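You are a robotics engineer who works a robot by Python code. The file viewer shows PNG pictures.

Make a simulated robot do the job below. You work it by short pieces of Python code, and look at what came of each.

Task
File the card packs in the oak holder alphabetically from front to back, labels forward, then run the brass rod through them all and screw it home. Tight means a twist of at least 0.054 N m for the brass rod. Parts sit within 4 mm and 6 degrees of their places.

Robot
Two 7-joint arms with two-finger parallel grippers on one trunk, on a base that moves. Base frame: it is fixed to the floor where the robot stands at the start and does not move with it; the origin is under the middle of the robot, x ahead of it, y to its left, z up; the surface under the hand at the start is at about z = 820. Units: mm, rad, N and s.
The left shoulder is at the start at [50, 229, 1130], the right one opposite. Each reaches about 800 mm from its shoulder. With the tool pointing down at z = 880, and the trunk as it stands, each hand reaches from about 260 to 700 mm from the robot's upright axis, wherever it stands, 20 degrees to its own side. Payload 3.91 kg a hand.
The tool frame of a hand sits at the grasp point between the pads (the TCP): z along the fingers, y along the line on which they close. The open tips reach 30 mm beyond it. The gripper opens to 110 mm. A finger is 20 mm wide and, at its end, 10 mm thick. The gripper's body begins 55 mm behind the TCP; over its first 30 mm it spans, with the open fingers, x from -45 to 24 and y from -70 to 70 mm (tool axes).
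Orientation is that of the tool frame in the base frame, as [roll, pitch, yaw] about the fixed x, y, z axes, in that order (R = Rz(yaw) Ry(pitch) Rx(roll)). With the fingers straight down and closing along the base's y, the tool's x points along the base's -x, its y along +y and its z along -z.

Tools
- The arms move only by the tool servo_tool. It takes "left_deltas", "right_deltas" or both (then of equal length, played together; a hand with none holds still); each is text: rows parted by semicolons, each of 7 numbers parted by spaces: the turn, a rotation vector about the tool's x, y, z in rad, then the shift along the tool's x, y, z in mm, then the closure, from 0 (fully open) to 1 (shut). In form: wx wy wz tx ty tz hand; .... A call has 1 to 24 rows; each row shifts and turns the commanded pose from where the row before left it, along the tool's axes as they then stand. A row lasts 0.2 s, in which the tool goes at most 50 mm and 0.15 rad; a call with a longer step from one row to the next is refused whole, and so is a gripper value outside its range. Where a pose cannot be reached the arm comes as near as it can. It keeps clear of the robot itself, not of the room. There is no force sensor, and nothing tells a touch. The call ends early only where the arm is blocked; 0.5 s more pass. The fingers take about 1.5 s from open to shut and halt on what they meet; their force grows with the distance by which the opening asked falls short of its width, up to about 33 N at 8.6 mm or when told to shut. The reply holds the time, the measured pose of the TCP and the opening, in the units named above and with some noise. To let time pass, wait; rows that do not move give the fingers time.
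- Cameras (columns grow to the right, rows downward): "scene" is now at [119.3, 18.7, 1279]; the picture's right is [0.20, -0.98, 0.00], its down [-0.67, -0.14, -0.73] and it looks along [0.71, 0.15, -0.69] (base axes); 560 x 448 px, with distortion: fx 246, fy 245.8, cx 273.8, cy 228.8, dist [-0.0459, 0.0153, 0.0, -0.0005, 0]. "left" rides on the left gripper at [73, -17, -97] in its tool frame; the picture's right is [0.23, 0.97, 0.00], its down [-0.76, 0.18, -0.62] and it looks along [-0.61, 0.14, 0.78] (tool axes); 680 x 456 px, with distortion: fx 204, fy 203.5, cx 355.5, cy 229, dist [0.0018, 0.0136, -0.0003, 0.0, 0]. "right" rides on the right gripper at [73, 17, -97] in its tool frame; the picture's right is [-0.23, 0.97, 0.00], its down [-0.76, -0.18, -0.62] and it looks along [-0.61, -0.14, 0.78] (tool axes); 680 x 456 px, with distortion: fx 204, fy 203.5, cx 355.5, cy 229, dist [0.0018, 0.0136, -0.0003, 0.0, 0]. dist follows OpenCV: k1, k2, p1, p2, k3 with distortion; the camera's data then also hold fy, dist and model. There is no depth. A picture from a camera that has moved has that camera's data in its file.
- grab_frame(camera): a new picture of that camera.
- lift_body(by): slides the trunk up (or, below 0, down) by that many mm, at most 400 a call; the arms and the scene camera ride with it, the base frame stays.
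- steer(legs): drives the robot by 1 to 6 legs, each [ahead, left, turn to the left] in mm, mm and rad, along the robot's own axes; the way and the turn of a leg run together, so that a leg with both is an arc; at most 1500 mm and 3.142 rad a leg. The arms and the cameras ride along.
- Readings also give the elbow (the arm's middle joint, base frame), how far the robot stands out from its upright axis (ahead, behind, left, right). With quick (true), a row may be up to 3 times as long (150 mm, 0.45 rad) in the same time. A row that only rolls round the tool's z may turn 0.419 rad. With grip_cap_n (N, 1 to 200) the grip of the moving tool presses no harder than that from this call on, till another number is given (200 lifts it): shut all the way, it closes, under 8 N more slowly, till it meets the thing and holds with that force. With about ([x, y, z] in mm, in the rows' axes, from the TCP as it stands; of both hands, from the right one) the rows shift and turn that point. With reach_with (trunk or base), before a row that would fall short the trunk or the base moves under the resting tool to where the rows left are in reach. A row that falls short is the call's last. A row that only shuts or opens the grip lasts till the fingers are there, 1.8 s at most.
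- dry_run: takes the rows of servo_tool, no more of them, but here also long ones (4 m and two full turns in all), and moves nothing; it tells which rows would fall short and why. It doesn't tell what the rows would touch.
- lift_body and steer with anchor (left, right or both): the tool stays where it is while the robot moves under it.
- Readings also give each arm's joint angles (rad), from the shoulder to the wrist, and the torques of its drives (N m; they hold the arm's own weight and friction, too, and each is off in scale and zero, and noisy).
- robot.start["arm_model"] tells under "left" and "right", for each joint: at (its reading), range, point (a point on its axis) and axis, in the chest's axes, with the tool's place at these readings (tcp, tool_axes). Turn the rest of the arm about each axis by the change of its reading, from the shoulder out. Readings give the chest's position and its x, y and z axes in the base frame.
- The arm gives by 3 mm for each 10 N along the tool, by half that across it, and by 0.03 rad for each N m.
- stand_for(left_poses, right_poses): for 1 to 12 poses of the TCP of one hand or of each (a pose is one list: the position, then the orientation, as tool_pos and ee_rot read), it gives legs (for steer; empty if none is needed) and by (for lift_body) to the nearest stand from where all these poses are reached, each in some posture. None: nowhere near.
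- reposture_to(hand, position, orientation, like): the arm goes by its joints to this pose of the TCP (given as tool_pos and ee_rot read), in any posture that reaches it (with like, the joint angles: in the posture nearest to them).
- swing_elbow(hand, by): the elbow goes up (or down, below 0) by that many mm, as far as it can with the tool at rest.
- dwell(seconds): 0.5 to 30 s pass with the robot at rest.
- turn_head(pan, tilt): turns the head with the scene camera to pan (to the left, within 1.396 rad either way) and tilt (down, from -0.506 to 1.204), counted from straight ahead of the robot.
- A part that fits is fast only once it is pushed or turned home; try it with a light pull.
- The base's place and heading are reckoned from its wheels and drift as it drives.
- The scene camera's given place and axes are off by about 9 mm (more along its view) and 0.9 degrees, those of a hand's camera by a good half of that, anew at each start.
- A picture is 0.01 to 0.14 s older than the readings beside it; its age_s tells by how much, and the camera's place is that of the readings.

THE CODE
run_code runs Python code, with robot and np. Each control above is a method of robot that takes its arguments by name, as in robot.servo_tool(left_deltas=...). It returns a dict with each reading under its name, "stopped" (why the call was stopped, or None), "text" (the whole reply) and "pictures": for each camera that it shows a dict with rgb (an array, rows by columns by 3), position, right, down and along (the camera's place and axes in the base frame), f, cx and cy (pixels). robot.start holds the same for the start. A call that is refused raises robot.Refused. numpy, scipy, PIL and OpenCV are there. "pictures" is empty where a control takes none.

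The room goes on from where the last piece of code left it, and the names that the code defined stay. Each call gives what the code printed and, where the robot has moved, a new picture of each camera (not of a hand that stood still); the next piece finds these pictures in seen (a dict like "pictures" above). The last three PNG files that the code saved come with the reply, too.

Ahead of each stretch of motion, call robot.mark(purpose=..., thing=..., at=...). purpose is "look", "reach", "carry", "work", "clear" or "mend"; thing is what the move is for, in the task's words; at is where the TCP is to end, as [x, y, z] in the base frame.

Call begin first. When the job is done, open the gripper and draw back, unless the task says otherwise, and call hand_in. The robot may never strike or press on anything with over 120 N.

Request:
begin()

```text
The code runs in /workdir/runs/start0.
time_s: 0.0
left_tool_pos: [342.2, 238.9, 1087.6]
left_ee_rot: [-3.142, 0.0, -3.14]
left_width: 109.9
left_joint angles: [1.639, 1.026, -1.103, 2.143, -1.234, 1.984, -1.943]
left_joint torques: [8.06, -0.45, 6.62, -2.38, 0.03, 0.07, 0.08]
left_elbow: [226.4, 485.2, 1150.1]
right_tool_pos: [408.2, -80.8, 1135.6]
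right_ee_rot: [3.14, 0.002, 3.141]
right_width: 110.1
right_joint angles: [1.765, 0.426, -1.178, 1.693, -1.316, 2.011, -1.782]
right_joint torques: [12.16, 0.68, 5.27, -1.08, 0.0, -0.06, -0.15]
right_elbow: [333.1, -340.6, 1191.8]
trunk travel left (down, up): [-350.0, 153.0]
robot x, y, heading: [0.2, -1.3, -0.002]
stands out: [453.0, 295.0, 553.0, 407.0]
chest position: [-0.3, -0.3, 1129.3]
chest axes: [[1.0, 0.0, 0.0], [0.0, 1.0, 0.0], [0.0, 0.0, 1.0]]
head pan, tilt: [0.206, 0.756]
at 0 s; pictures: scene, right, left
```

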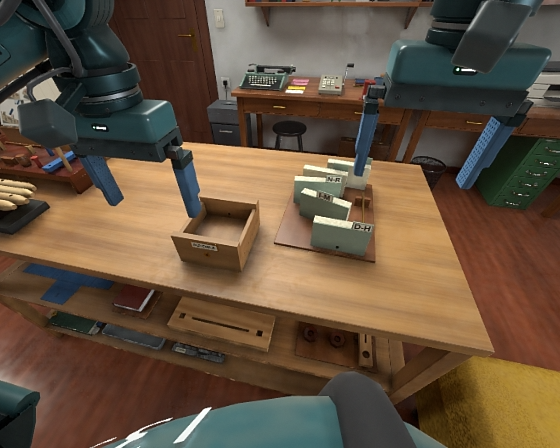

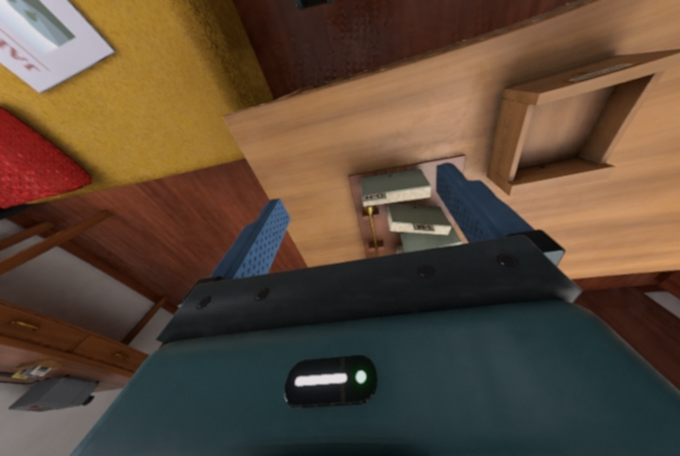

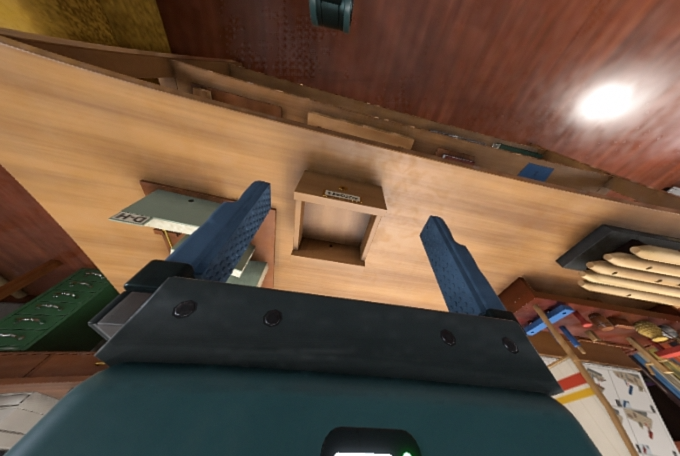

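```python
import numpy as np, cv2, json
from PIL import Image
print(robot.start.keys())
print(robot.start['text'])
for k,v in robot.start['pictures'].items():
    print(k,{a:(b if a!='rgb' else b.shape) for a,b in v.items()})
print(robot.start['arm_model'])
def crop(p,x0,y0,x1,y1,s,name):
    im=Image.fromarray(p['rgb'] if isinstance(p,dict) else p).crop((x0,y0,x1,y1)).resize((int((x1-x0)*s),int((y1-y0)*s)),Image.BICUBIC)
    im.save(name)
S0=robot.start['pictures']
crop(S0['scene'],160,140,400,290,5,'a.png')
crop(S0['right'],330,30,680,270,3.5,'b.png')
crop(S0['left'],90,150,410,300,4,'c.png')
```

```text
dict_keys(['stopped', 'text', 'time_s', 'left_tool_pos', 'left_ee_rot', 'left_width', 'left_joint angles', 'left_joint torques', 'left_elbow', 'right_tool_pos', 'right_ee_rot', 'right_width', 'right_joint angles', 'right_joint torques', 'right_elbow', 'trunk travel left (down, up)', 'robot x, y, heading', 'stands out', 'chest position', 'chest axes', 'head pan, tilt', 'pictures', 'arm_model'])
time_s: 0.0
left_tool_pos: [342.2, 238.9, 1087.6]
left_ee_rot: [-3.142, 0.0, -3.14]
left_width: 109.9
left_joint angles: [1.639, 1.026, -1.103, 2.143, -1.234, 1.984, -1.943]
left_joint torques: [8.06, -0.45, 6.62, -2.38, 0.03, 0.07, 0.08]
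left_elbow: [226.4, 485.2, 1150.1]
right_tool_pos: [408.2, -80.8, 1135.6]
right_ee_rot: [3.14, 0.002, 3.141]
right_width: 110.1
right_joint angles: [1.765, 0.426, -1.178, 1.693, -1.316, 2.011, -1.782]
right_joint torques: [12.16, 0.68, 5.27, -1.08, 0.0, -0.06, -0.15]
right_elbow: [333.1, -340.6, 1191.8]
trunk travel left (down, up): [-350.0, 153.0]
robot x, y, heading: [0.2, -1.3, -0.002]
stands out: [453.0, 295.0, 553.0, 407.0]
chest position: [-0.3, -0.3, 1129.3]
chest axes: [[1.0, 0.0, 0.0], [0.0, 1.0, 0.0], [0.0, 0.0, 1.0]]
head pan, tilt: [0.206, 0.756]
scene {'position': array([ 119.3,   18.7, 1279. ]), 'right': array([ 0.2043, -0.9789,  0.    ]), 'down': array([-0.6717, -0.1402, -0.7275]), 'along': array([ 0.7121,  0.1486, -0.6862]), 'f': 246.0, 'cx': 273.8, 'cy': 228.8, 'fy': 245.8, 'dist': array([-0.0459,  0.0153,  0.    , -0.0005,  0.    ]), 'model': 'radial', 'age_s': 0.134, 'rgb': (448, 560, 3)}
right {'position': array([ 334.7,  -64.4, 1233. ]), 'right': array([ 2.279e-01,  9.737e-01, -2.000e-04]), 'down': array([ 0.7609, -0.1779,  0.624 ]), 'along': array([ 0.6075, -0.1424, -0.7815]), 'f': 204.0, 'cx': 355.5, 'cy': 229.0, 'fy': 203.5, 'dist': array([ 0.0018,  0.0136, -0.0003,  0.    ,  0.    ]), 'model': 'radial', 'age_s': 0.142, 'rgb': (456, 680, 3)}
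left {'position': array([ 268.8,  221.7, 1184.9]), 'right': array([-2.276e-01,  9.737e-01, -4.000e-04]), 'down': array([0.7618, 0.1784, 0.6228]), 'along': array([ 0.6065,  0.1415, -0.7824]), 'f': 204.0, 'cx': 355.5, 'cy': 229.0, 'fy': 203.5, 'dist': array([ 0.0018,  0.0136, -0.0003,  0.    ,  0.    ]), 'model': 'radial', 'age_s': 0.137, 'rgb': (456, 680, 3)}
{'left': {'at': [1.63956, 1.02538, -1.10305, 2.14309, -1.2343, 1.98531, -1.94238], 'range': [[-1.15192, 2.96706], [-0.40143, 2.56563], [-2.56563, 2.56563], [0.03491, 2.51327], [-2.86234, 2.86234], [-2.00713, 2.00713], [-3.00197, 3.00197]], 'point': [[50.0, 164.6, 0.0], [50.0, 229.0, 0.0], [98.1, 308.5, 3.3], [225.0, 484.8, 21.1], [273.7, 412.3, 65.8], [341.7, 238.5, 148.0], [341.7, 238.5, 93.0]], 'axis': [[0.0, -1.0, 0.0], [-0.0688, 0.0, 0.9976], [-0.5175, -0.8549, -0.0357], [0.446, -0.2339, -0.8639], [-0.3337, 0.8522, -0.403], [0.9312, 0.3645, -0.0002], [0.0, 0.0004, 1.0]], 'slides': [False, False, False, False, False, False, False], 'tcp': [341.7, 238.4, -42.0], 'tool_axes': [[-1.0, -0.0015, 0.0], [-0.0015, 1.0, -0.0004], [0.0, -0.0004, -1.0]]}, 'right': {'at': [1.76418, 0.42534, -1.1774, 1.69297, -1.3165, 2.00992, -1.78198], 'range': [[-1.15192, 2.96706], [-0.40143, 2.56563], [-2.56563, 2.56563], [0.03491, 2.51327], [-2.86234, 2.86234], [-2.00713, 2.00713], [-3.00197, 3.00197]], 'point': [[50.0, -164.6, 0.0], [50.0, -229.0, 0.0], [133.1, -267.4, 16.3], [333.1, -340.1, 63.2], [369.8, -261.2, 108.6], [408.3, -80.6, 195.2], [408.4, -80.6, 140.2]], 'axis': [[0.0, -1.0, 0.0], [0.1921, 0.0, -0.9814], [0.894, -0.4126, 0.175], [-0.3327, -0.3492, 0.876], [0.1891, 0.8854, 0.4247], [-0.9779, 0.2092, -0.0007], [0.0006, -0.0007, -1.0]], 'slides': [False, False, False, False, False, False, False], 'tcp': [408.5, -80.7, 5.2], 'tool_axes':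 [[-1.0, -0.0004, -0.0006], [-0.0004, 1.0, -0.0007], [0.0006, -0.0007, -1.0]]}}
at 0 s; pictures: a.png, b.png, c.png
```

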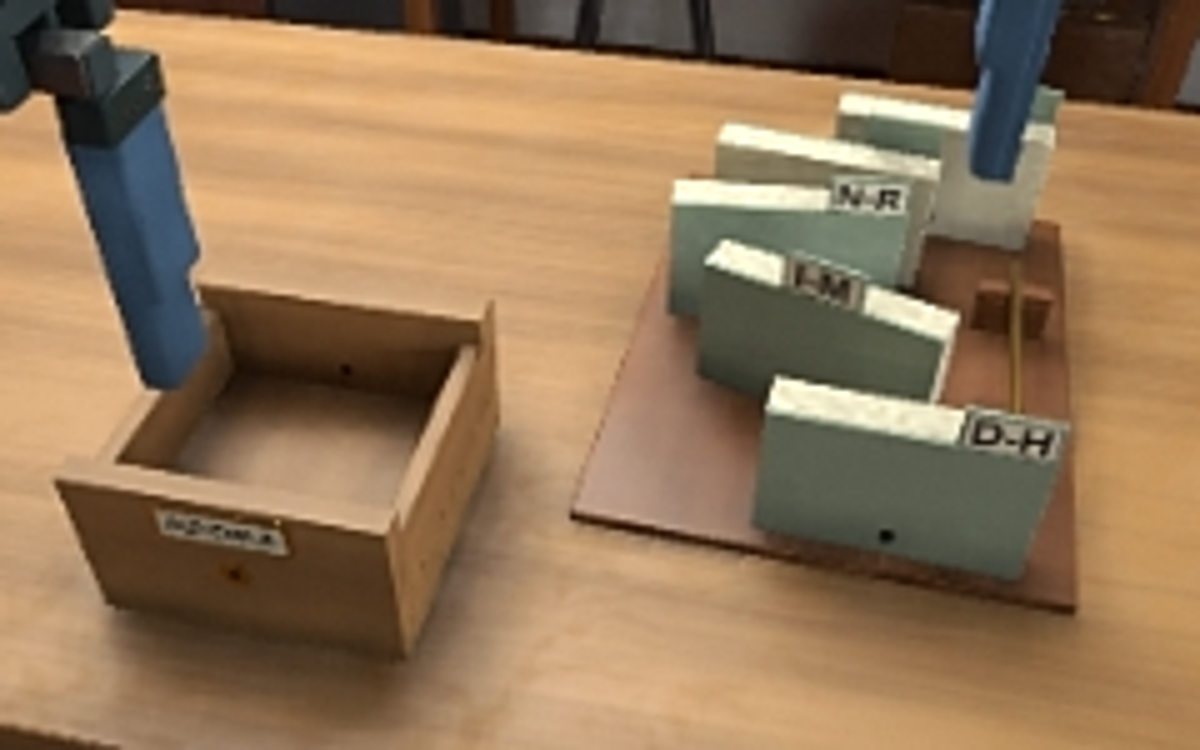

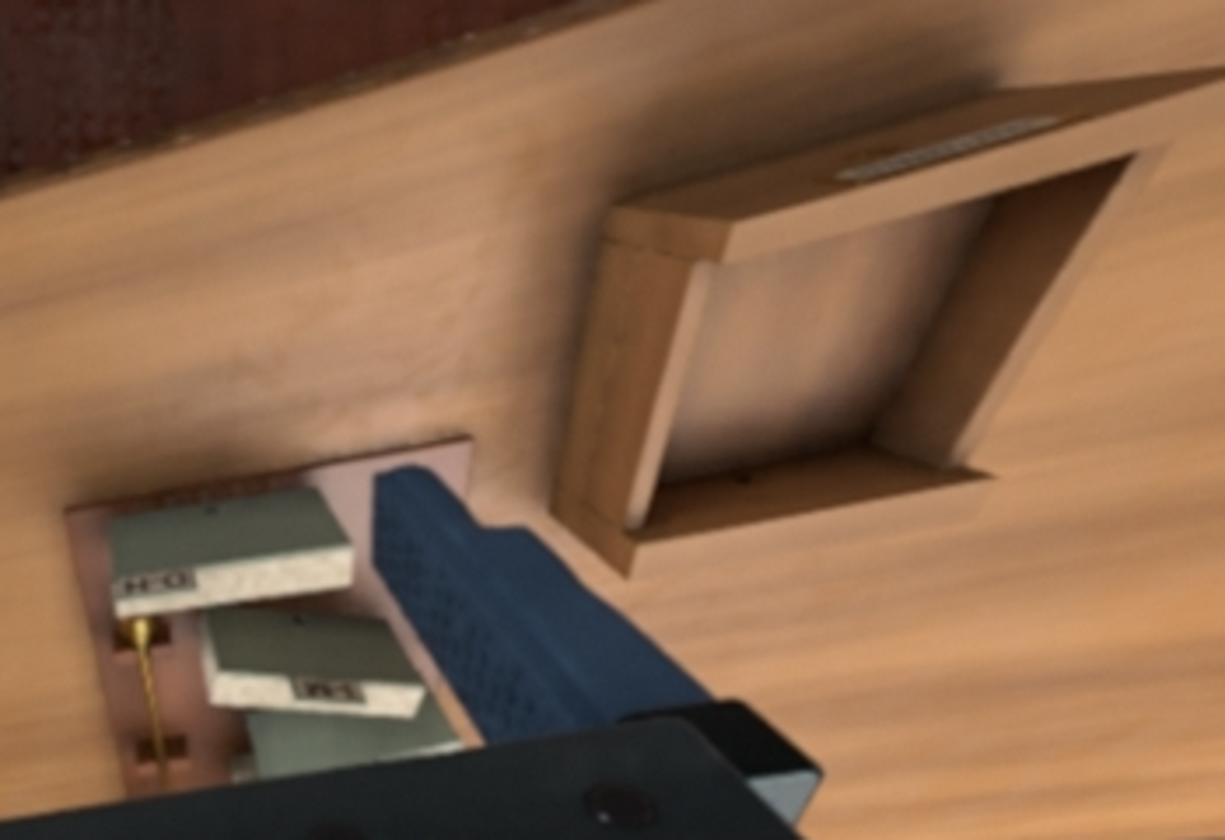

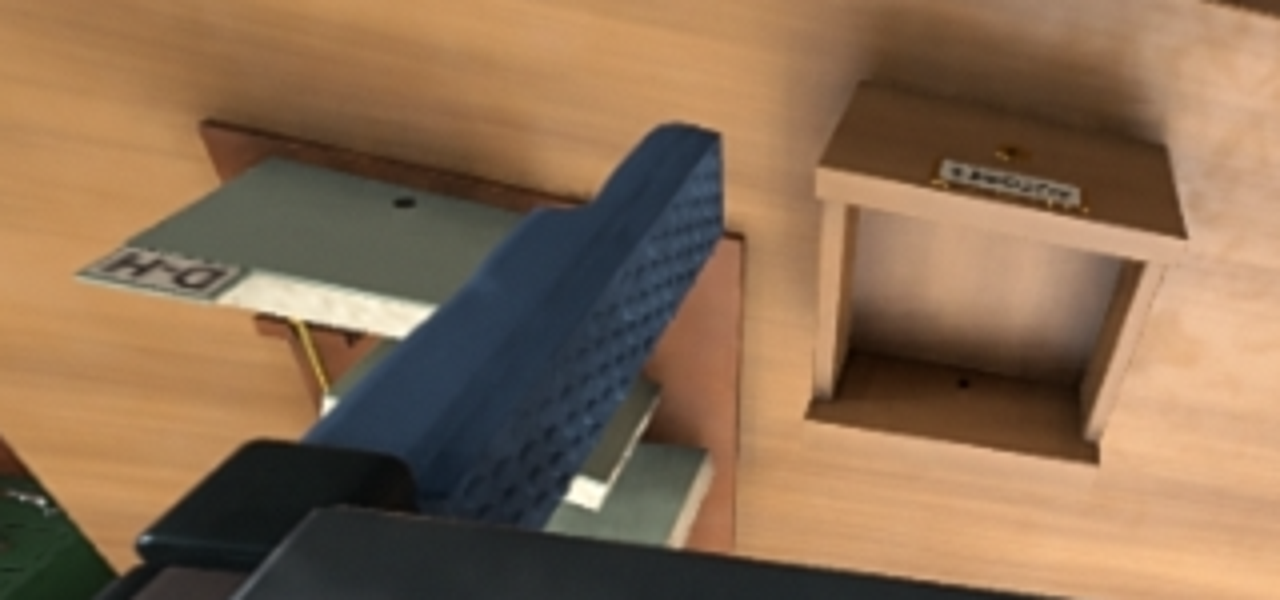

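```python
from scipy.spatial.transform import Rotation as Rot
from scipy.optimize import least_squares
import copy
def Kmat(p): return np.array([[p['f'],0,p['cx']],[0,p.get('fy',p['f']),p['cy']],[0,0,1.]])
def Rcam(p):
    M=np.array([p['right'],p['down'],p['along']],float)
    u,s,vt=np.linalg.svd(M); return u@vt
def ray(p,uv):
    uv=np.array(uv,float).reshape(-1,1,2)
    n=cv2.undistortPointsIter(uv,Kmat(p),np.array(p['dist'],float),None,None,(3,100,1e-9)).reshape(-1,2)
    d=np.c_[n,np.ones(len(n))]@Rcam(p)
    return d/np.linalg.norm(d,axis=1,keepdims=True)
def onz(p,uv,z):
    d=ray(p,uv); t=(z-p['position'][2])/d[:,2]
    r=p['position']+d*t[:,None]
    return r if len(r)>1 else r[0]
def proj(p,P):
    P=np.array(P,float).reshape(-1,3)
    c=(P-p['position'])@Rcam(p).T
    x=c[:,0]/c[:,2]; y=c[:,1]/c[:,2]; r2=x*x+y*y
    k1,k2,p1,p2,k3=p['dist']
    g=1+k1*r2+k2*r2**2+k3*r2**3
    xd=x*g+2*p1*x*y+p2*(r2+2*x*x); yd=y*g+p1*(r2+2*y*y)+2*p2*x*y
    return np.c_[p['f']*xd+p['cx'],p.get('fy',p['f'])*yd+p['cy']]
def tri(obs):
    A=np.zeros((3,3));b=np.zeros(3)
    for p,uv in obs:
        d=ray(p,uv)[0];M=np.eye(3)-np.outer(d,d);A+=M;b+=M@p['position']
    X=np.linalg.solve(A,b)
    return X,[np.round(proj(p,X)[0]-np.array(uv),1) for p,uv in obs]
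def avg(cam,n=6):
    ps=[robot.grab_frame(camera=cam)['pictures'][cam] for i in range(n)]
    q=dict(ps[-1]); q['rgb']=np.mean([p['rgb'].astype(float) for p in ps],0).round().astype(np.uint8)
    for k in ['position','right','down','along']: q[k]=np.mean([p[k] for p in ps],0)
    return q
from PIL import ImageDraw
def zoom(p,x0,y0,x1,y1,s,name,lines=None,pts=None,grid=10,gain=1.0,gamma=1.0):
    a=p['rgb'].astype(float)*gain
    a=255*(np.clip(a,0,255)/255)**gamma
    im=Image.fromarray(a.astype(np.uint8)).crop((x0,y0,x1,y1)).resize((int((x1-x0)*s),int((y1-y0)*s)),Image.BICUBIC)
    d=ImageDraw.Draw(im)
    T=lambda u,v:((u-x0+.5)*s,(v-y0+.5)*s)
    if grid:
        for u in range(int(np.ceil(x0/grid))*grid,x1,grid):
            X=T(u,0)[0]; d.line([(X,0),(X,8)],fill=(255,255,0)); d.text((X+2,8),str(u),fill=(255,255,0))
        for v in range(int(np.ceil(y0/grid))*grid,y1,grid):
            Y=T(0,v)[1]; d.line([(0,Y),(8,Y)],fill=(255,255,0)); d.text((10,Y-5),str(v),fill=(255,255,0))
    for L in (lines or []):
        uv=proj(p,np.linspace(L[0],L[1],8)); d.line([T(*q) for q in uv],fill=L[2] if len(L)>2 else (255,0,0),width=1)
    for P in (pts or []):
        X,Y=T(*proj(p,P)[0]); d.ellipse([X-3,Y-3,X+3,Y+3],outline=(0,255,255))
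    im.save(name)
A={c:avg(c,8) for c in ['scene','left','right']}
zoom(A['scene'],265,150,385,270,9,'a.png')
zoom(A['scene'],165,185,275,280,10,'b.png')
zoom(A['right'],340,145,480,265,9,'c.png')
```

```text
at 0 s; pictures: a.png, b.png, c.png
```

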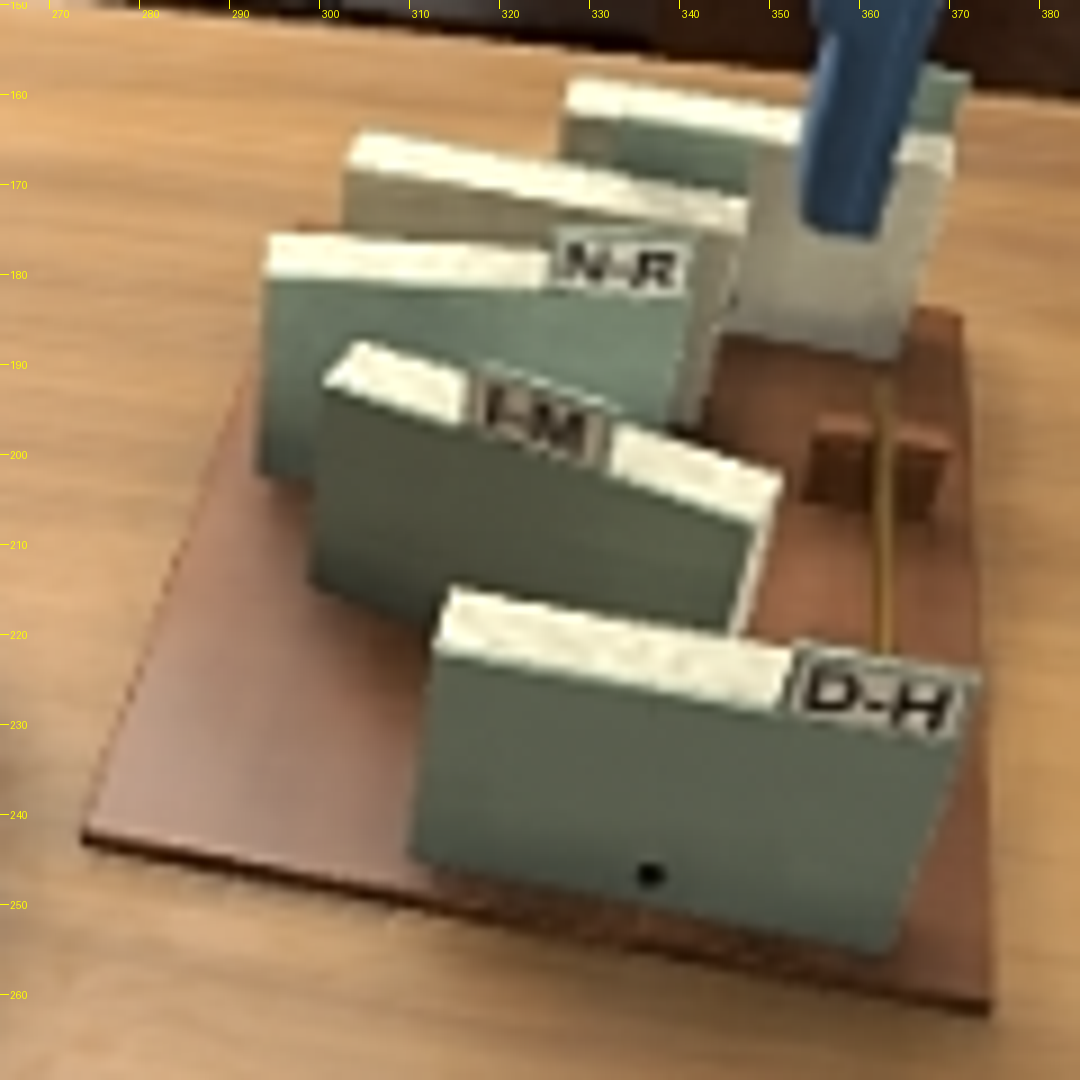

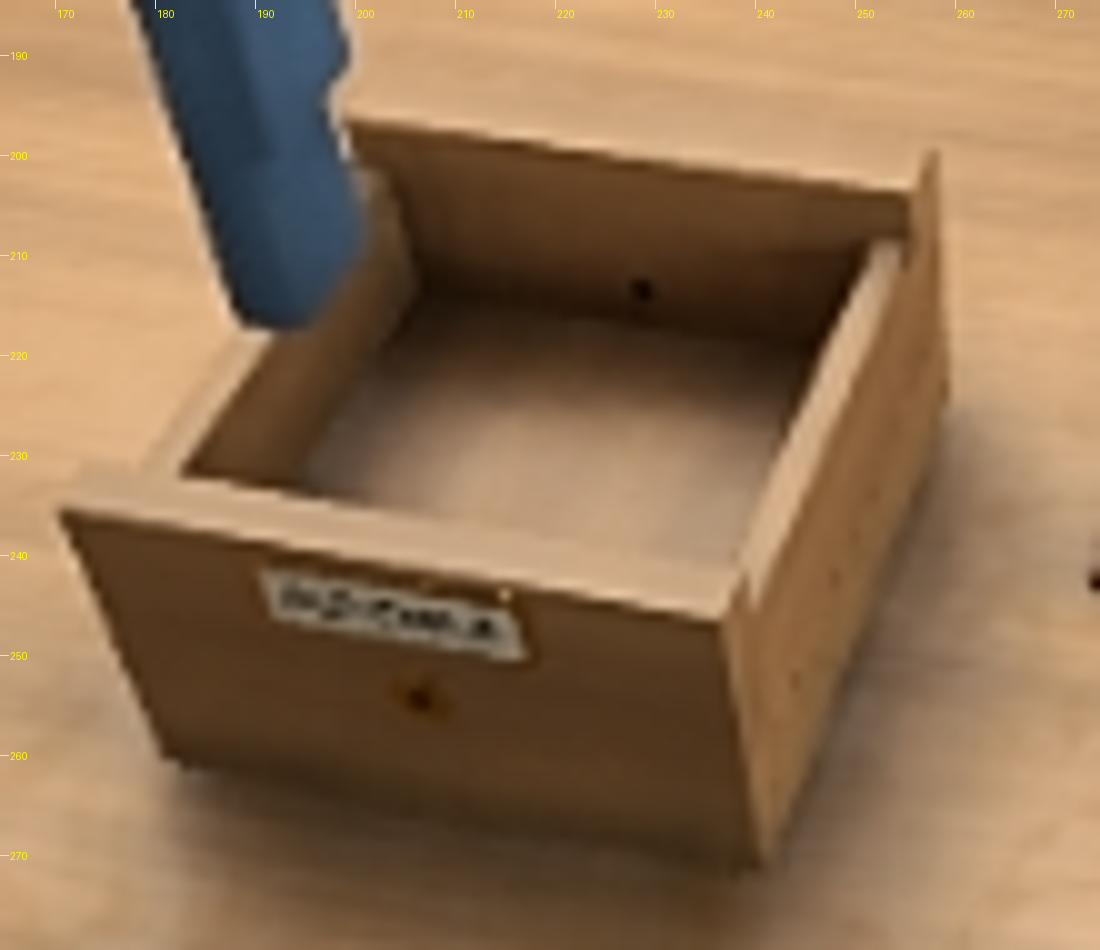

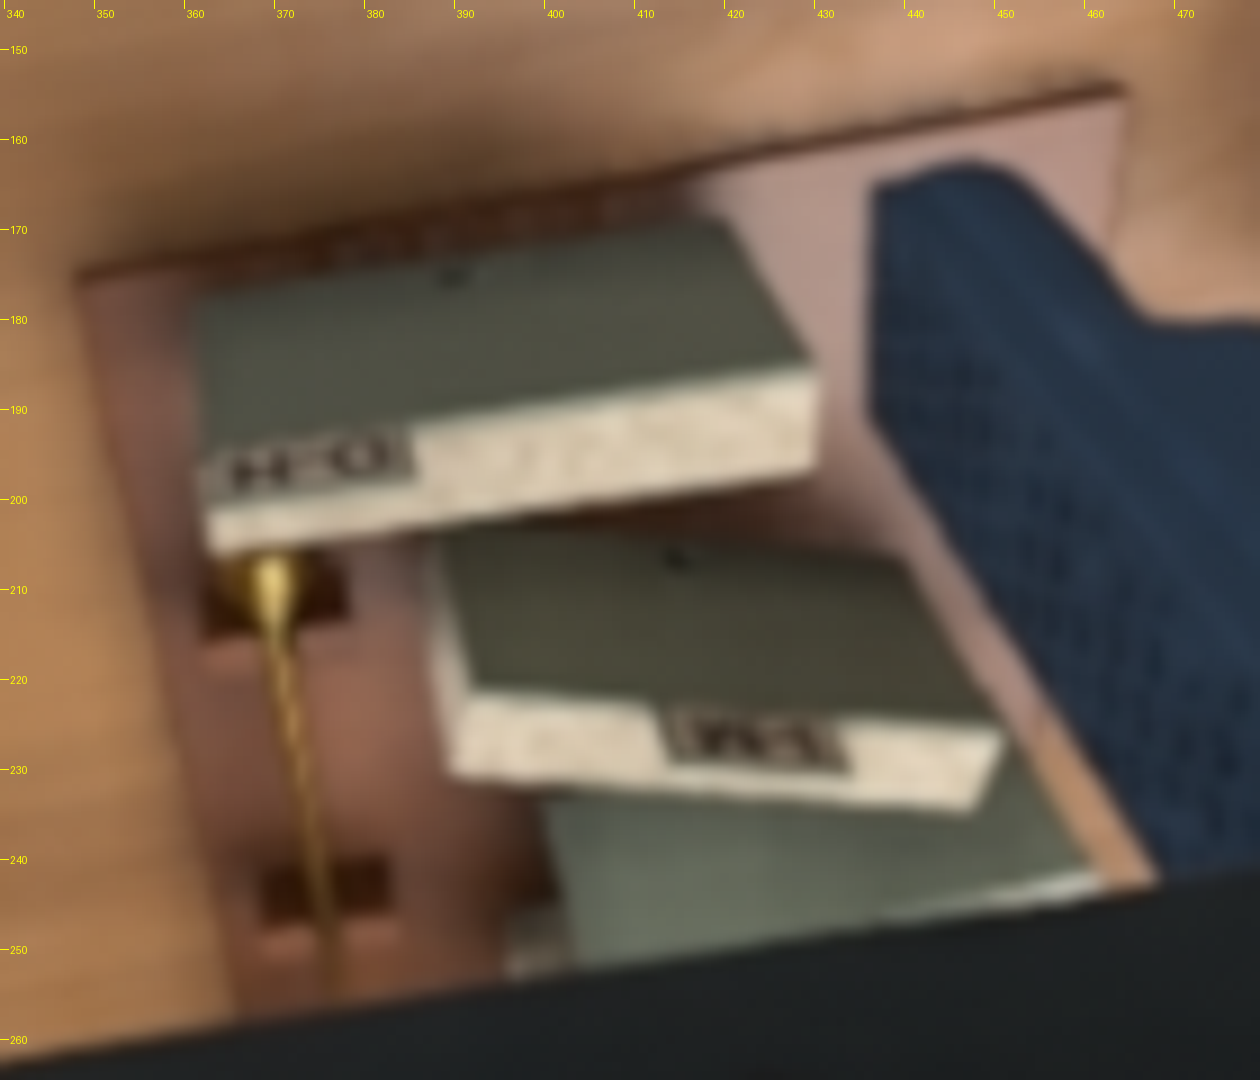

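```python
zoom(A['left'],285,160,395,275,10,'a.png',gamma=0.8)
zoom(A['right'],480,40,680,205,6,'b.png',gamma=0.8)
zoom(A['left'],100,170,290,300,6,'c.png',gamma=0.8)
```

```text
at 0 s; pictures: a.png, b.png, c.png
```

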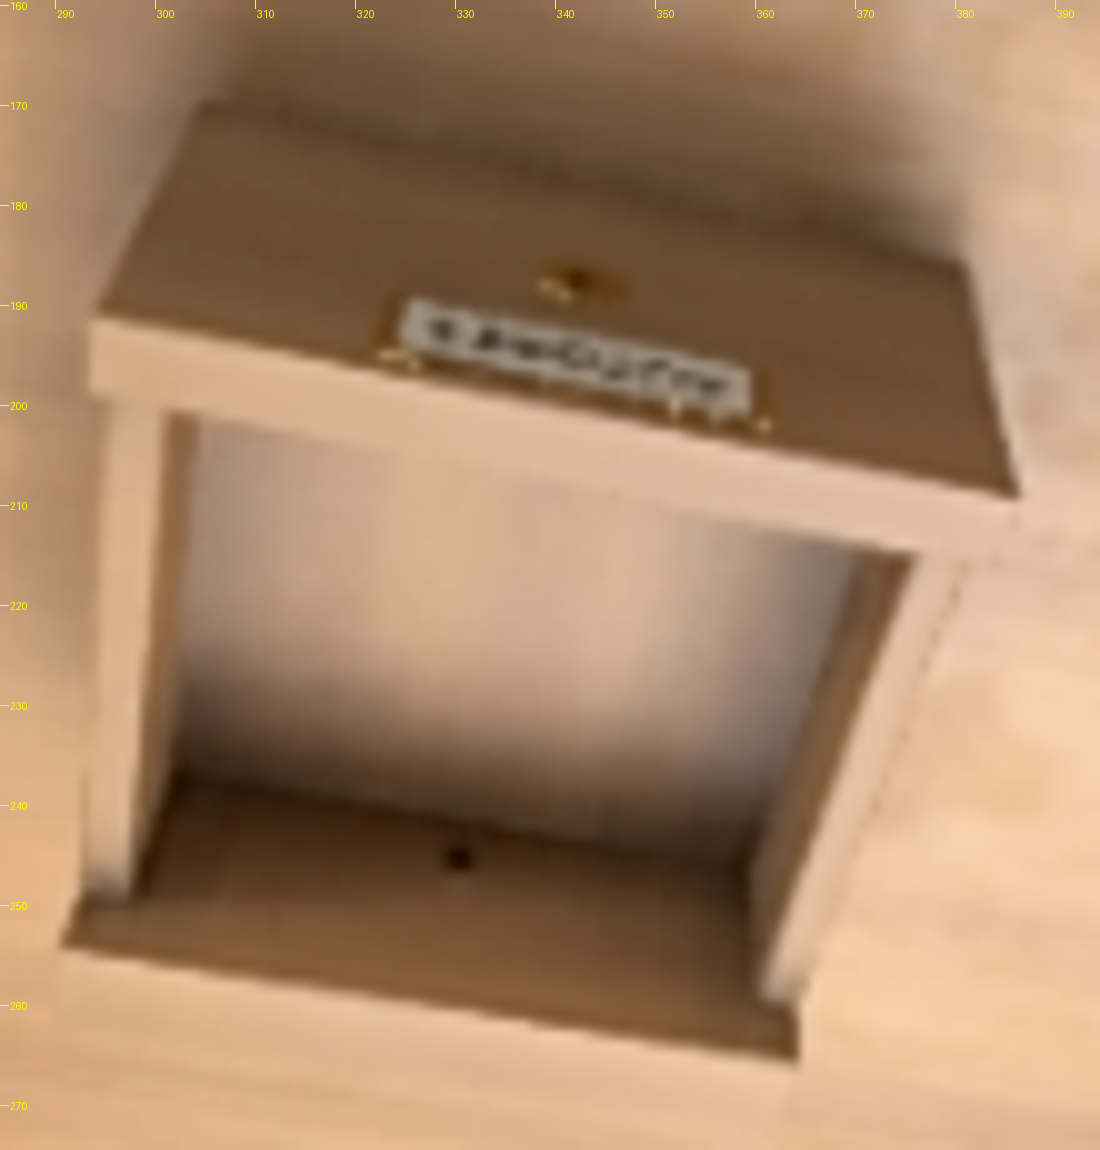

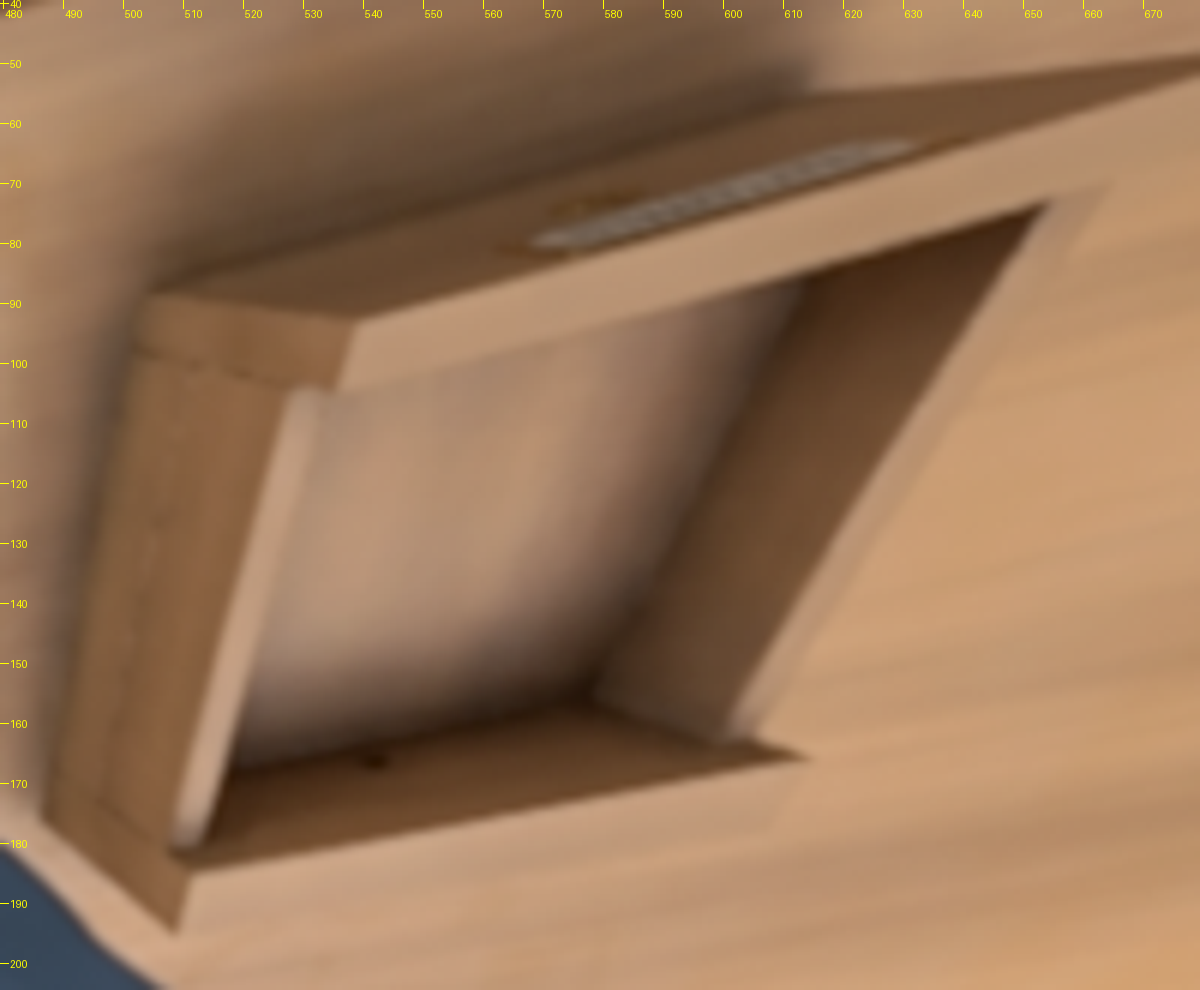

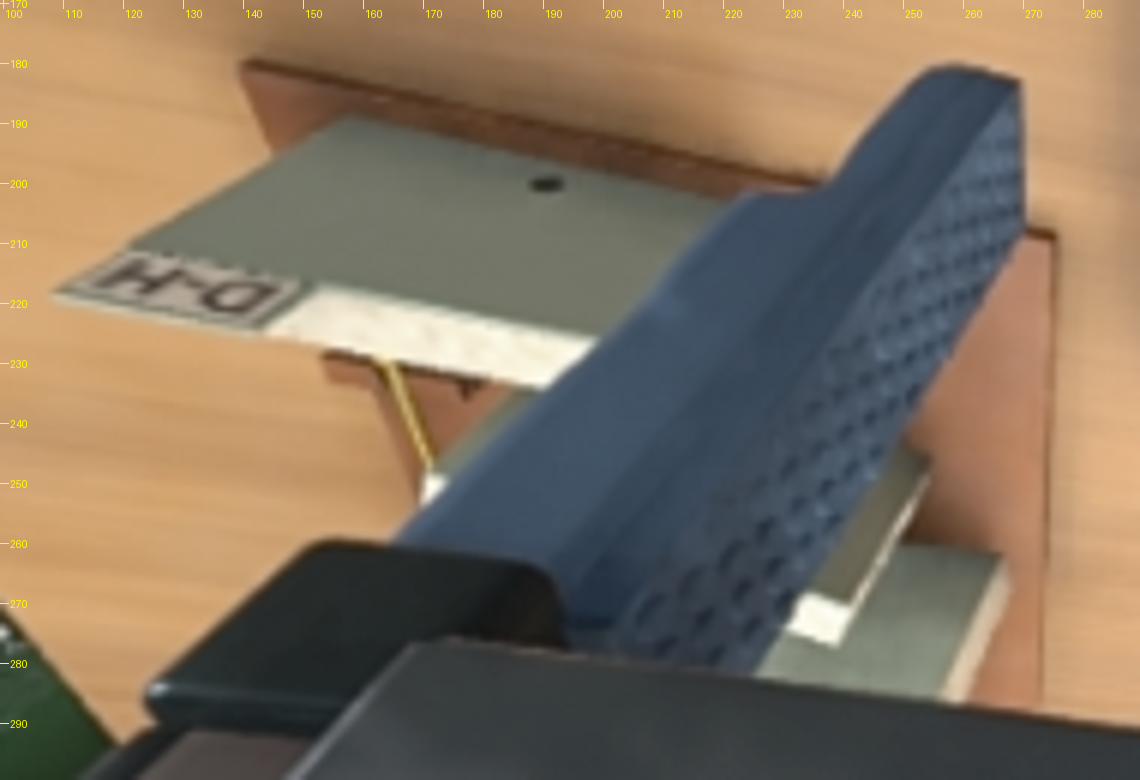

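```python
s,l,r=A['scene'],A['left'],A['right']
F={
'FTR':[(s,(236.9,246.7)),(l,(293.5,191)),(r,(539.2,93.2))],
'FTL':[(s,(170.2,235.3)),(l,(386.7,209.3))],
'FBR':[(s,(240.7,271.3)),(l,(304.7,169.5)),(r,(504,88.2))],
'FBL':[(s,(181,260.5)),(l,(381.1,185.7)),(r,(614.5,55.3))],
'Fh':[(s,(206.5,254.3)),(l,(342.2,187.5))],
'Bh':[(s,(228.6,213.5)),(l,(330.3,245.2)),(r,(541.8,166.5))],
'BTIR':[(s,(256.2,203.9)),(l,(290.3,254.1)),(r,(511.5,185.3))],
'BTIL':[(l,(364.5,265.7)),(r,(615.3,166.2))],
'BTOR':[(s,(258.1,199.3)),(r,(509,195.5))],
'BBR':[(s,(259.6,224.5)),(r,(486.5,176.2))],
'floorBL':[(l,(359.7,246)),(r,(578.5,155.5))],
'boardFR':[(s,(374.3,260.5)),(l,(139.6,180.3)),(r,(347.8,175.5))],
'boardFL':[(s,(273.5,241.5)),(l,(275.3,209)),(r,(464.5,155))],
'DHhole':[(s,(336.8,246.7)),(l,(190.6,200.2)),(r,(389.8,175.3))],
'DHbr':[(s,(363,255.3)),(l,(157.3,188.7)),(r,(360.8,177.7))],
'DHbl':[(s,(310,244.5)),(r,(419.7,168.5))],
'DHtl':[(s,(312.5,221.5)),(r,(430.3,185.8))],
'DHtlb':[(s,(314.7,214.7)),(r,(430.2,196.3))],
'DHtab':[(s,(373.7,224)),(l,(108,218.2)),(r,(361.5,201))],
'IMtl':[(s,(300.3,191.8)),(r,(451.2,226))],
'IMtr':[(s,(348.7,207.7)),(r,(391.5,221.5))],
'IMtrb':[(s,(351.5,202)),(r,(389.2,230.3))],
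'IMtlb':[(s,(303.7,187.3)),(r,(447.5,234.7))],
}
for k,o in F.items():
    X,res=tri(o); print(k,X.round(1),res)
```

```text
FTR [425.3 161.2 915.4] [array([-1.8,  1.7]), array([-2.8, -2.7]), array([1.1, 5.9])]
FTL [430.8 308.6 914.4] [array([-0.8,  0.8]), array([-0.9,  1. ])]
FBR [425.3 161.6 834.9] [array([-1.8,  1.5]), array([-2.5, -2.4]), array([0.7, 4.9])]
FBL [424.9 303.5 835.2] [array([-0.9,  1.9]), array([-1.8, -1.9]), array([3.2, 4.4])]
Fh [432.1 235.4 869.8] [array([-0.5,  0.6]), array([-0.6,  0.8])]
Bh [557.7 231.1 877.8] [array([-1.8,  2.5]), array([-2.5, -1.3]), array([2.3, 4.4])]
BTIR [559.3 159.6 917.5] [array([-2.7,  2.8]), array([-3.3, -1.5]), array([1.5, 5.3])]
BTIL [558.8 306.7 913.6] [array([-0.4, -2.6]), array([2.7, 2.5])]
BTOR [554.5 143.7 940.7] [array([1. , 1.6]), array([2.7, 1.3])]
BBR [553.9 143.7 865.3] [array([0.7, 0.9]), array([1.5, 0.6])]
floorBL [557.  297.4 860.8] [array([-0.4, -2.5]), array([2. , 2.5])]
boardFR [ 510.3 -123.5  840.5] [array([-4.7,  1.6]), array([-6.1, -3.5]), array([-0.7,  4.9])]
boardFL [520.7 109.8 840.1] [array([-2.6,  2.4]), array([-3.2, -1.4]), array([0.8, 4.5])]
DHhole [524.  -38.3 853.2] [array([-3.6,  1.8]), array([-4.6, -3.1]), array([0., 5.])]
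DHbr [520.2 -98.4 842.1] [array([-4.6,  1.5]), array([-5.4, -3.3]), array([-0.8,  4.7])]
DHbl [501.4  15.7 878.1] [array([0.2, 0.2]), array([0.3, 0.1])]
DHtl [503.2  16.7 944. ] [array([0.5, 0.5]), array([0.9, 0.4])]
DHtlb [517.6  14.4 950.9] [array([0.5, 0.5]), array([0.8, 0.3])]
DHtab [521.7 -98.1 935. ] [array([-4.9,  3. ]), array([-8.3, -3.1]), array([-0.3,  6.2])]
IMtl [588.3  52.  951.9] [array([1.1, 1.4]), array([2.2, 1.2])]
IMtr [544.6 -52.2 960.6] [array([0., 0.]), array([0., 0.])]
IMtrb [559.3 -57.9 964.9] [array([0.2, 0.2]), array([0.4, 0.1])]
IMtlb [607.1  46.4 952.6] [array([1.1, 1.4]), array([2.1, 1.2])]
at 0 s; pictures: none, as the robot has not moved
```

```python
def adj(p,d):
    # d: rotvec (cam axes, rad), shift (cam axes, mm)
    R=Rcam(p); q=dict(p)
    q['position']=np.array(p['position'])+R.T@np.array(d[3:6])
    R2=Rot.from_rotvec(d[:3]).as_matrix().T@R
    q['right'],q['down'],q['along']=R2
    return q
names=list(F.keys()); X0=np.array([tri(F[k])[0] for k in names])
cid={id(s):0,id(l):1,id(r):2}
def res(v):
    D=v[:18].reshape(3,6); X=v[18:].reshape(-1,3); C=[adj(c,d) for c,d in zip((s,l,r),D)]
    out=[]
    for k,x in zip(names,X):
        for p,uv in F[k]: out+=list((proj(C[cid[id(p)]],x)[0]-uv)/0.4)
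    for i,sc in enumerate((1,.55,.55)):
        out+=list(D[i,:3]/(0.011*sc))+list(D[i,3:]/(6*sc))
    g=dict(zip(names,X))
    for k in ['FBR','FBL','BBR']: out.append((g[k][2]-820)/3)
    for k in ['FBR','FBL']: out.append((g[k][2]-g['BBR'][2])/1)
    for k in ['FTL','BTIR','BTIL','BTOR']: out.append((g[k][2]-g['FTR'][2])/1)
    out.append(g['boardFR'][2]-g['boardFL'][2]); out.append(g['DHbr'][2]-g['DHbl'][2]);out.append(g['DHbr'][2]-g['boardFR'][2])
    for k in ['DHtlb','IMtl','IMtr','IMtrb','IMtlb']: out.append(g[k][2]-g['DHtl'][2])
    out+=list(g['FTR'][:2]-g['FBR'][:2])+list(g['FTL'][:2]-g['FBL'][:2])+[g['Fh'][2]-g['Bh'][2]]
    return np.array(out)
sol=least_squares(res,np.r_[np.zeros(18),X0.ravel()],loss='soft_l1')
D0=sol.x[:18].reshape(3,6); print(np.degrees(D0[:,:3]).round(2),D0[:,3:].round(1),sol.cost)
for k,x in zip(names,sol.x[18:].reshape(-1,3)): print(k,x.round(1))
sa,la,ra=[adj(c,d) for c,d in zip((s,l,r),D0)]
zt=sol.x[18:].reshape(-1,3)[names.index('DHtl')][2]
print('NR',onz(sa,[(293.8,180.3),(294.5,175.5),(325,181.5),(340.5,182.5)],zt).round(1))
print('P4',onz(sa,[(302.5,167.5),(304.3,164),(347,175.5),(347.7,171.7)],zt).round(1))
print('P5',onz(sa,[(327,161.7),(327.7,158.3),(370.3,168.5),(370.5,164.7)],zt).round(1))
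print('edge',onz(sa,[(100,273),(300,315),(494,351),(421,165)],820).round(1))
print('edge l',onz(la,[(0,37),(300,130),(679,210)],820).round(1))
print('wheel',onz(la,[(330,28)],60).round(1))
```

```text
[[-0.48 -0.67  0.14]
 [ 0.13  0.01  0.46]
 [-0.03 -0.03 -0.07]] [[-1.3  5.2 11.7]
 [ 2.  -3.5 -0.6]
 [-1.1  9.2  0.2]] 18.67854930792368
FTR [428.7 165.4 905.1]
FTL [429.4 313.  904.9]
FBR [428.8 166.3 821. ]
FBL [429.6 312.8 819.8]
Fh [427.7 238.2 863.6]
Bh [566.6 237.8 863.4]
BTIR [567.1 164.1 905.1]
BTIL [568.4 312.3 905.7]
BTOR [587.6 164.3 905. ]
BBR [587.9 165.3 820.4]
floorBL [566.  302.4 852.1]
boardFR [ 515.7 -125.1  826.5]
boardFL [527.  113.2 826. ]
DHhole [529.9 -38.3 839.4]
DHbr [ 526.4 -100.1  827.2]
DHbl [534.6  24.6 827.4]
DHtl [536.   25.4 902.5]
DHtlb [558.1  24.4 902.8]
DHtab [527.4 -99.5 923.1]
IMtl [640.5  67.2 902.6]
IMtr [600.4 -52.6 902.6]
IMtrb [623.  -59.8 902.7]
IMtlb [663.3  61.  902.4]
NR [[690.7  91.7 902.5]
 [715.1  93.5 902.5]
 [701.7   8.8 902.5]
 [705.2 -32.1 902.5]]
P4 [[762.9  77.3 902.5]
 [784.2  74.6 902.5]
 [744.6 -49.3 902.5]
 [765.7 -51.3 902.5]]
P5 [[ 811.8    9.5  902.5]
 [ 833.7    8.5  902.5]
 [ 797.5 -115.8  902.5]
 [ 820.4 -118.   902.5]]
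edge [[ 357.7  479.1  820. ]
 [ 353.8   23.3  820. ]
 [ 353.5 -320.3  820. ]
 [1015.6 -331.7  820. ]]
edge l [[ 351.2 -193.9  820. ]
 [ 363.5  153.9  820. ]
 [ 357.2  910.   820. ]]
wheel [174.5 105.5  60. ]
at 0 s; pictures: none, as the robot has not moved
```

```python
import time
def Rdown(yaw):  # fingers down; yaw = heading of the tool's x in the base frame
    x=np.array([np.cos(yaw),np.sin(yaw),0]); z=np.array([0,0,-1.]); return np.c_[x,np.cross(z,x),z]
def eul(R): return list(Rot.from_matrix(R).as_euler('xyz'))
def Rm(e): return Rot.from_euler('xyz',e).as_matrix()
for hand in ['left','right']:
  for sg in (1,-1):
    poses=[[816,-54,921]+eul(Rdown(sg*np.pi/2)),[816,-54,1030]+eul(Rdown(sg*np.pi/2)),[460,238,950]+eul(Rdown(-sg*np.pi/2)),[556,238,1030]+eul(Rdown(-sg*np.pi/2)),[543,-38,921]+eul(Rdown(-sg*np.pi/2))]
    o=robot.stand_for(**{hand+'_poses':poses}); print(hand,sg,o['text'])
Image.fromarray(A['scene']['rgb']).resize((1400,1120),Image.BICUBIC).save('a.png')
zoom(A['left'],130,0,560,200,3,'b.png',gamma=0.6,grid=50)
```

```text
left 1 legs: None
by: None
left -1 legs: None
by: None
right 1 legs: None
by: None
right -1 legs: None
by: None
at 0 s; pictures: scene, a.png, b.png
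```

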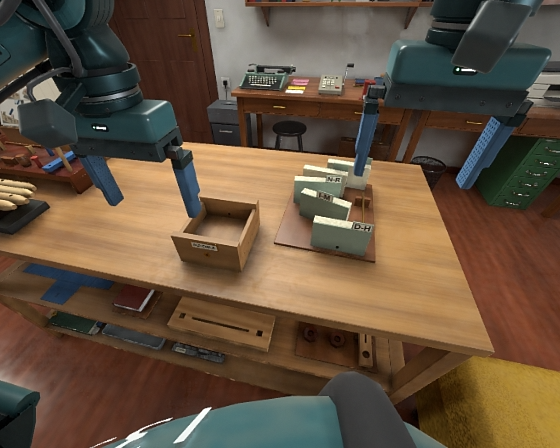

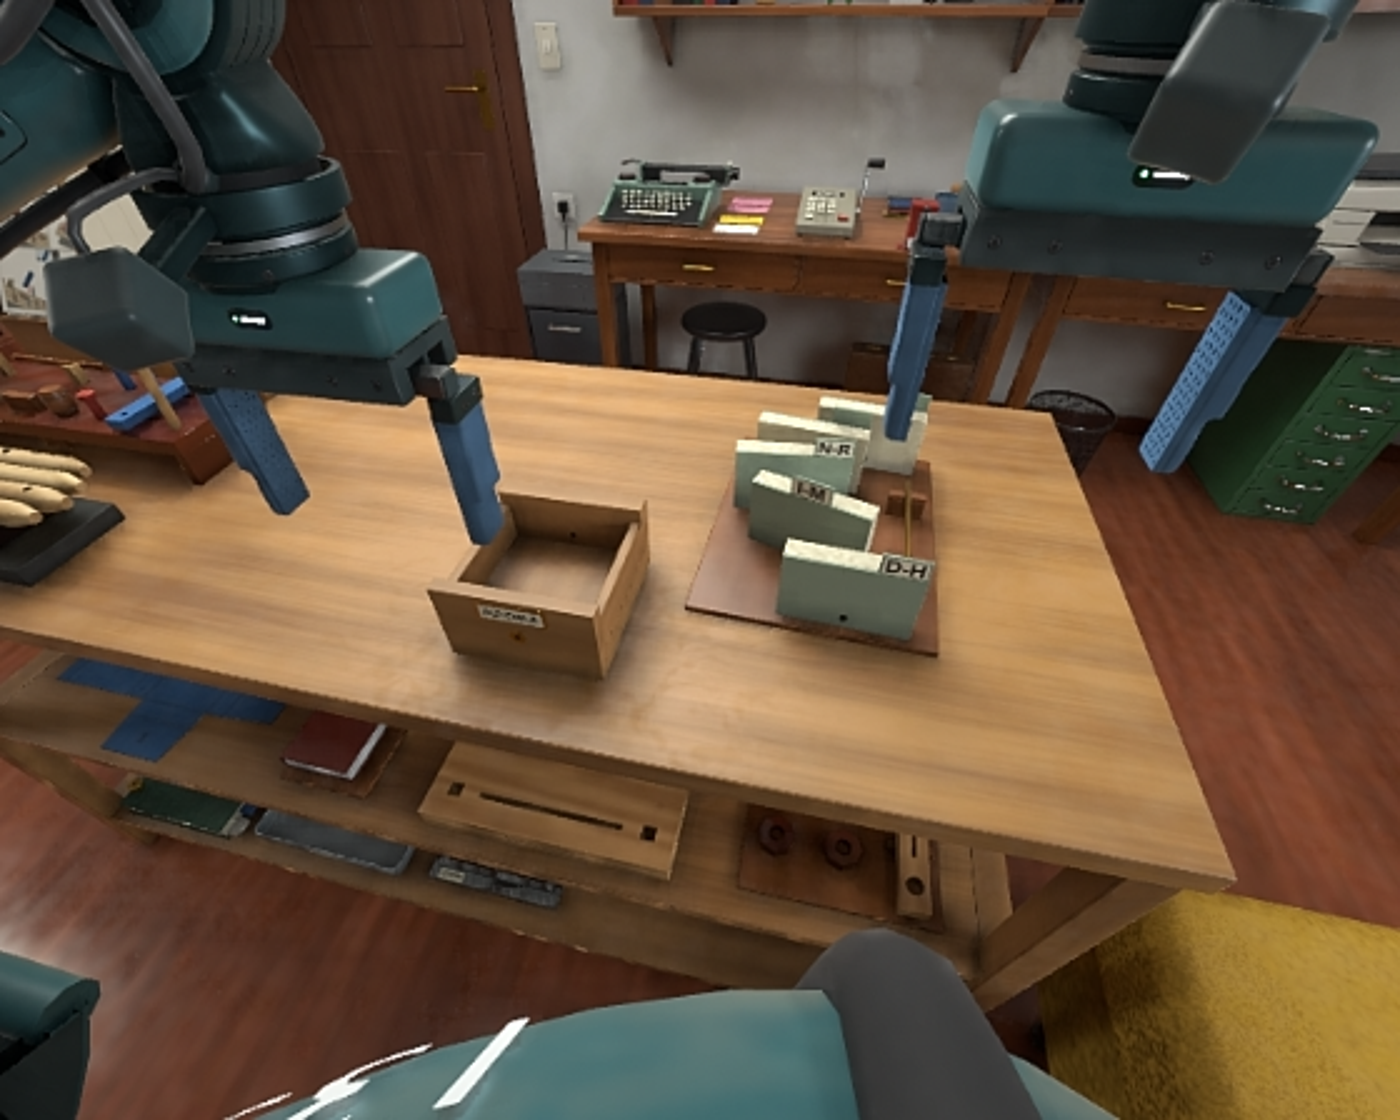

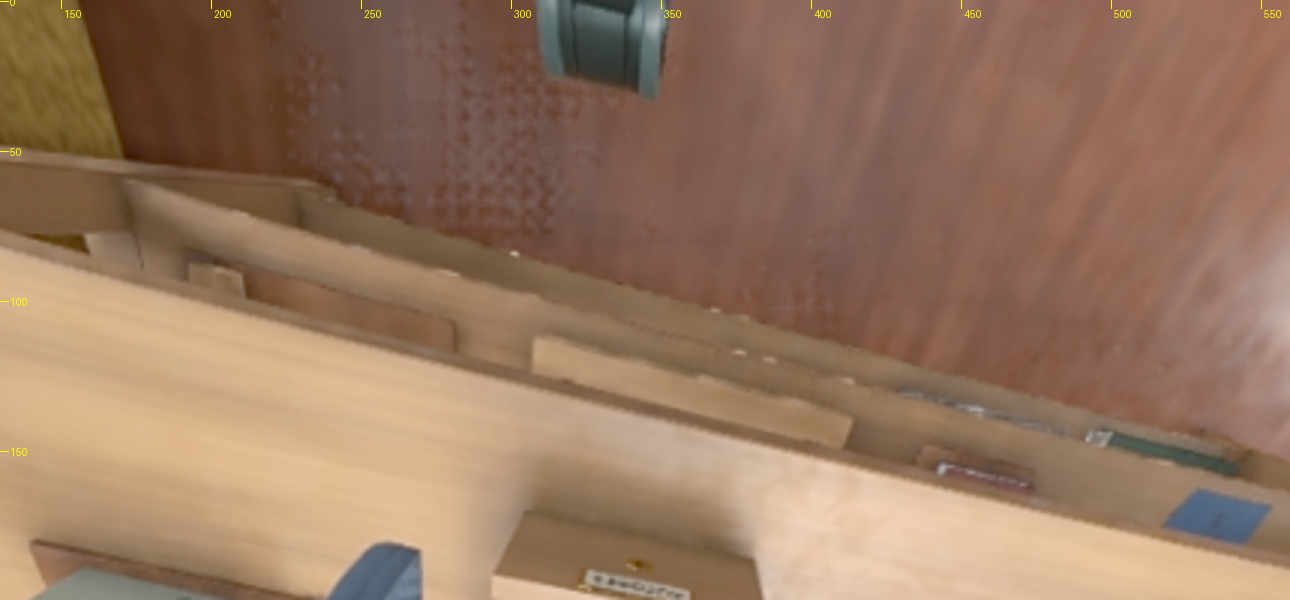

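```python
for hand in ['left','right']:
  for sg in (1,-1):
    for nm,poses in [('P5',[[816,-54,921]+eul(Rdown(sg*np.pi/2))]),('P5up',[[816,-54,921]+eul(Rdown(sg*np.pi/2)),[816,-54,1010]+eul(Rdown(sg*np.pi/2))]),('P4',[[764,13,921]+eul(Rdown(sg*np.pi/2))]),('P5+H',[[816,-54,921]+eul(Rdown(sg*np.pi/2)),[460,238,950]+eul(Rdown(-sg*np.pi/2))])]:
        o=robot.stand_for(**{hand+'_poses':poses}); print(hand,sg,nm,o['text'].replace('\n',' '))
print(onz(ra,[(300,3),(328,3),(315,8)],60).round(0), onz(la,[(312,25),(348,32)],60).round(0))
# lower shelves' front edge: from left and scene
for z in (150,250,350,450,550): print(z,onz(la,[(300,96),(300,84)],z).round(0).tolist(),onz(sa,[(200,342),(200,362)],z).round(0).tolist())
```

```text
left 1 P5 legs: [[825.0, -675.0, 0.0]] by: 0.0
left 1 P5up legs: [[825.0, -675.0, 0.0]] by: 0.0
left 1 P4 legs: [[0.0, 0.0, -1.047]] by: 0.0
left 1 P5+H legs: None by: None
left -1 P5 legs: [[825.0, -675.0, 0.0]] by: 0.0
left -1 P5up legs: [[825.0, -675.0, 0.0]] by: 0.0
left -1 P4 legs: [[0.0, 0.0, -1.047]] by: 0.0
left -1 P5+H legs: None by: None
right 1 P5 legs: None by: None
right 1 P5up legs: None by: None
right 1 P4 legs: [[0.0, 0.0, 1.047]] by: 0.0
right 1 P5+H legs: None by: None
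right -1 P5 legs: None by: None
right -1 P5up legs: None by: None
right -1 P4 legs: [[0.0, 0.0, 1.047]] by: 0.0
right -1 P5+H legs: None by: None
[[ 117. -237.   60.]
 [ 141. -131.   60.]
 [ 142. -185.   60.]] [[183.  37.  60.]
 [169. 176.  60.]]
150 [[411.0, 20.0, 150.0], [369.0, 18.0, 150.0]] [[476.0, 446.0, 150.0], [398.0, 412.0, 150.0]]
250 [[397.0, 39.0, 250.0], [359.0, 37.0, 250.0]] [[445.0, 408.0, 250.0], [373.0, 377.0, 250.0]]
350 [[382.0, 59.0, 350.0], [349.0, 57.0, 350.0]] [[413.0, 370.0, 350.0], [349.0, 342.0, 350.0]]
450 [[368.0, 79.0, 450.0], [339.0, 77.0, 450.0]] [[382.0, 332.0, 450.0], [324.0, 307.0, 450.0]]
550 [[354.0, 98.0, 550.0], [329.0, 97.0, 550.0]] [[350.0, 294.0, 550.0], [300.0, 272.0, 550.0]]
at 0 s; pictures: scene
```

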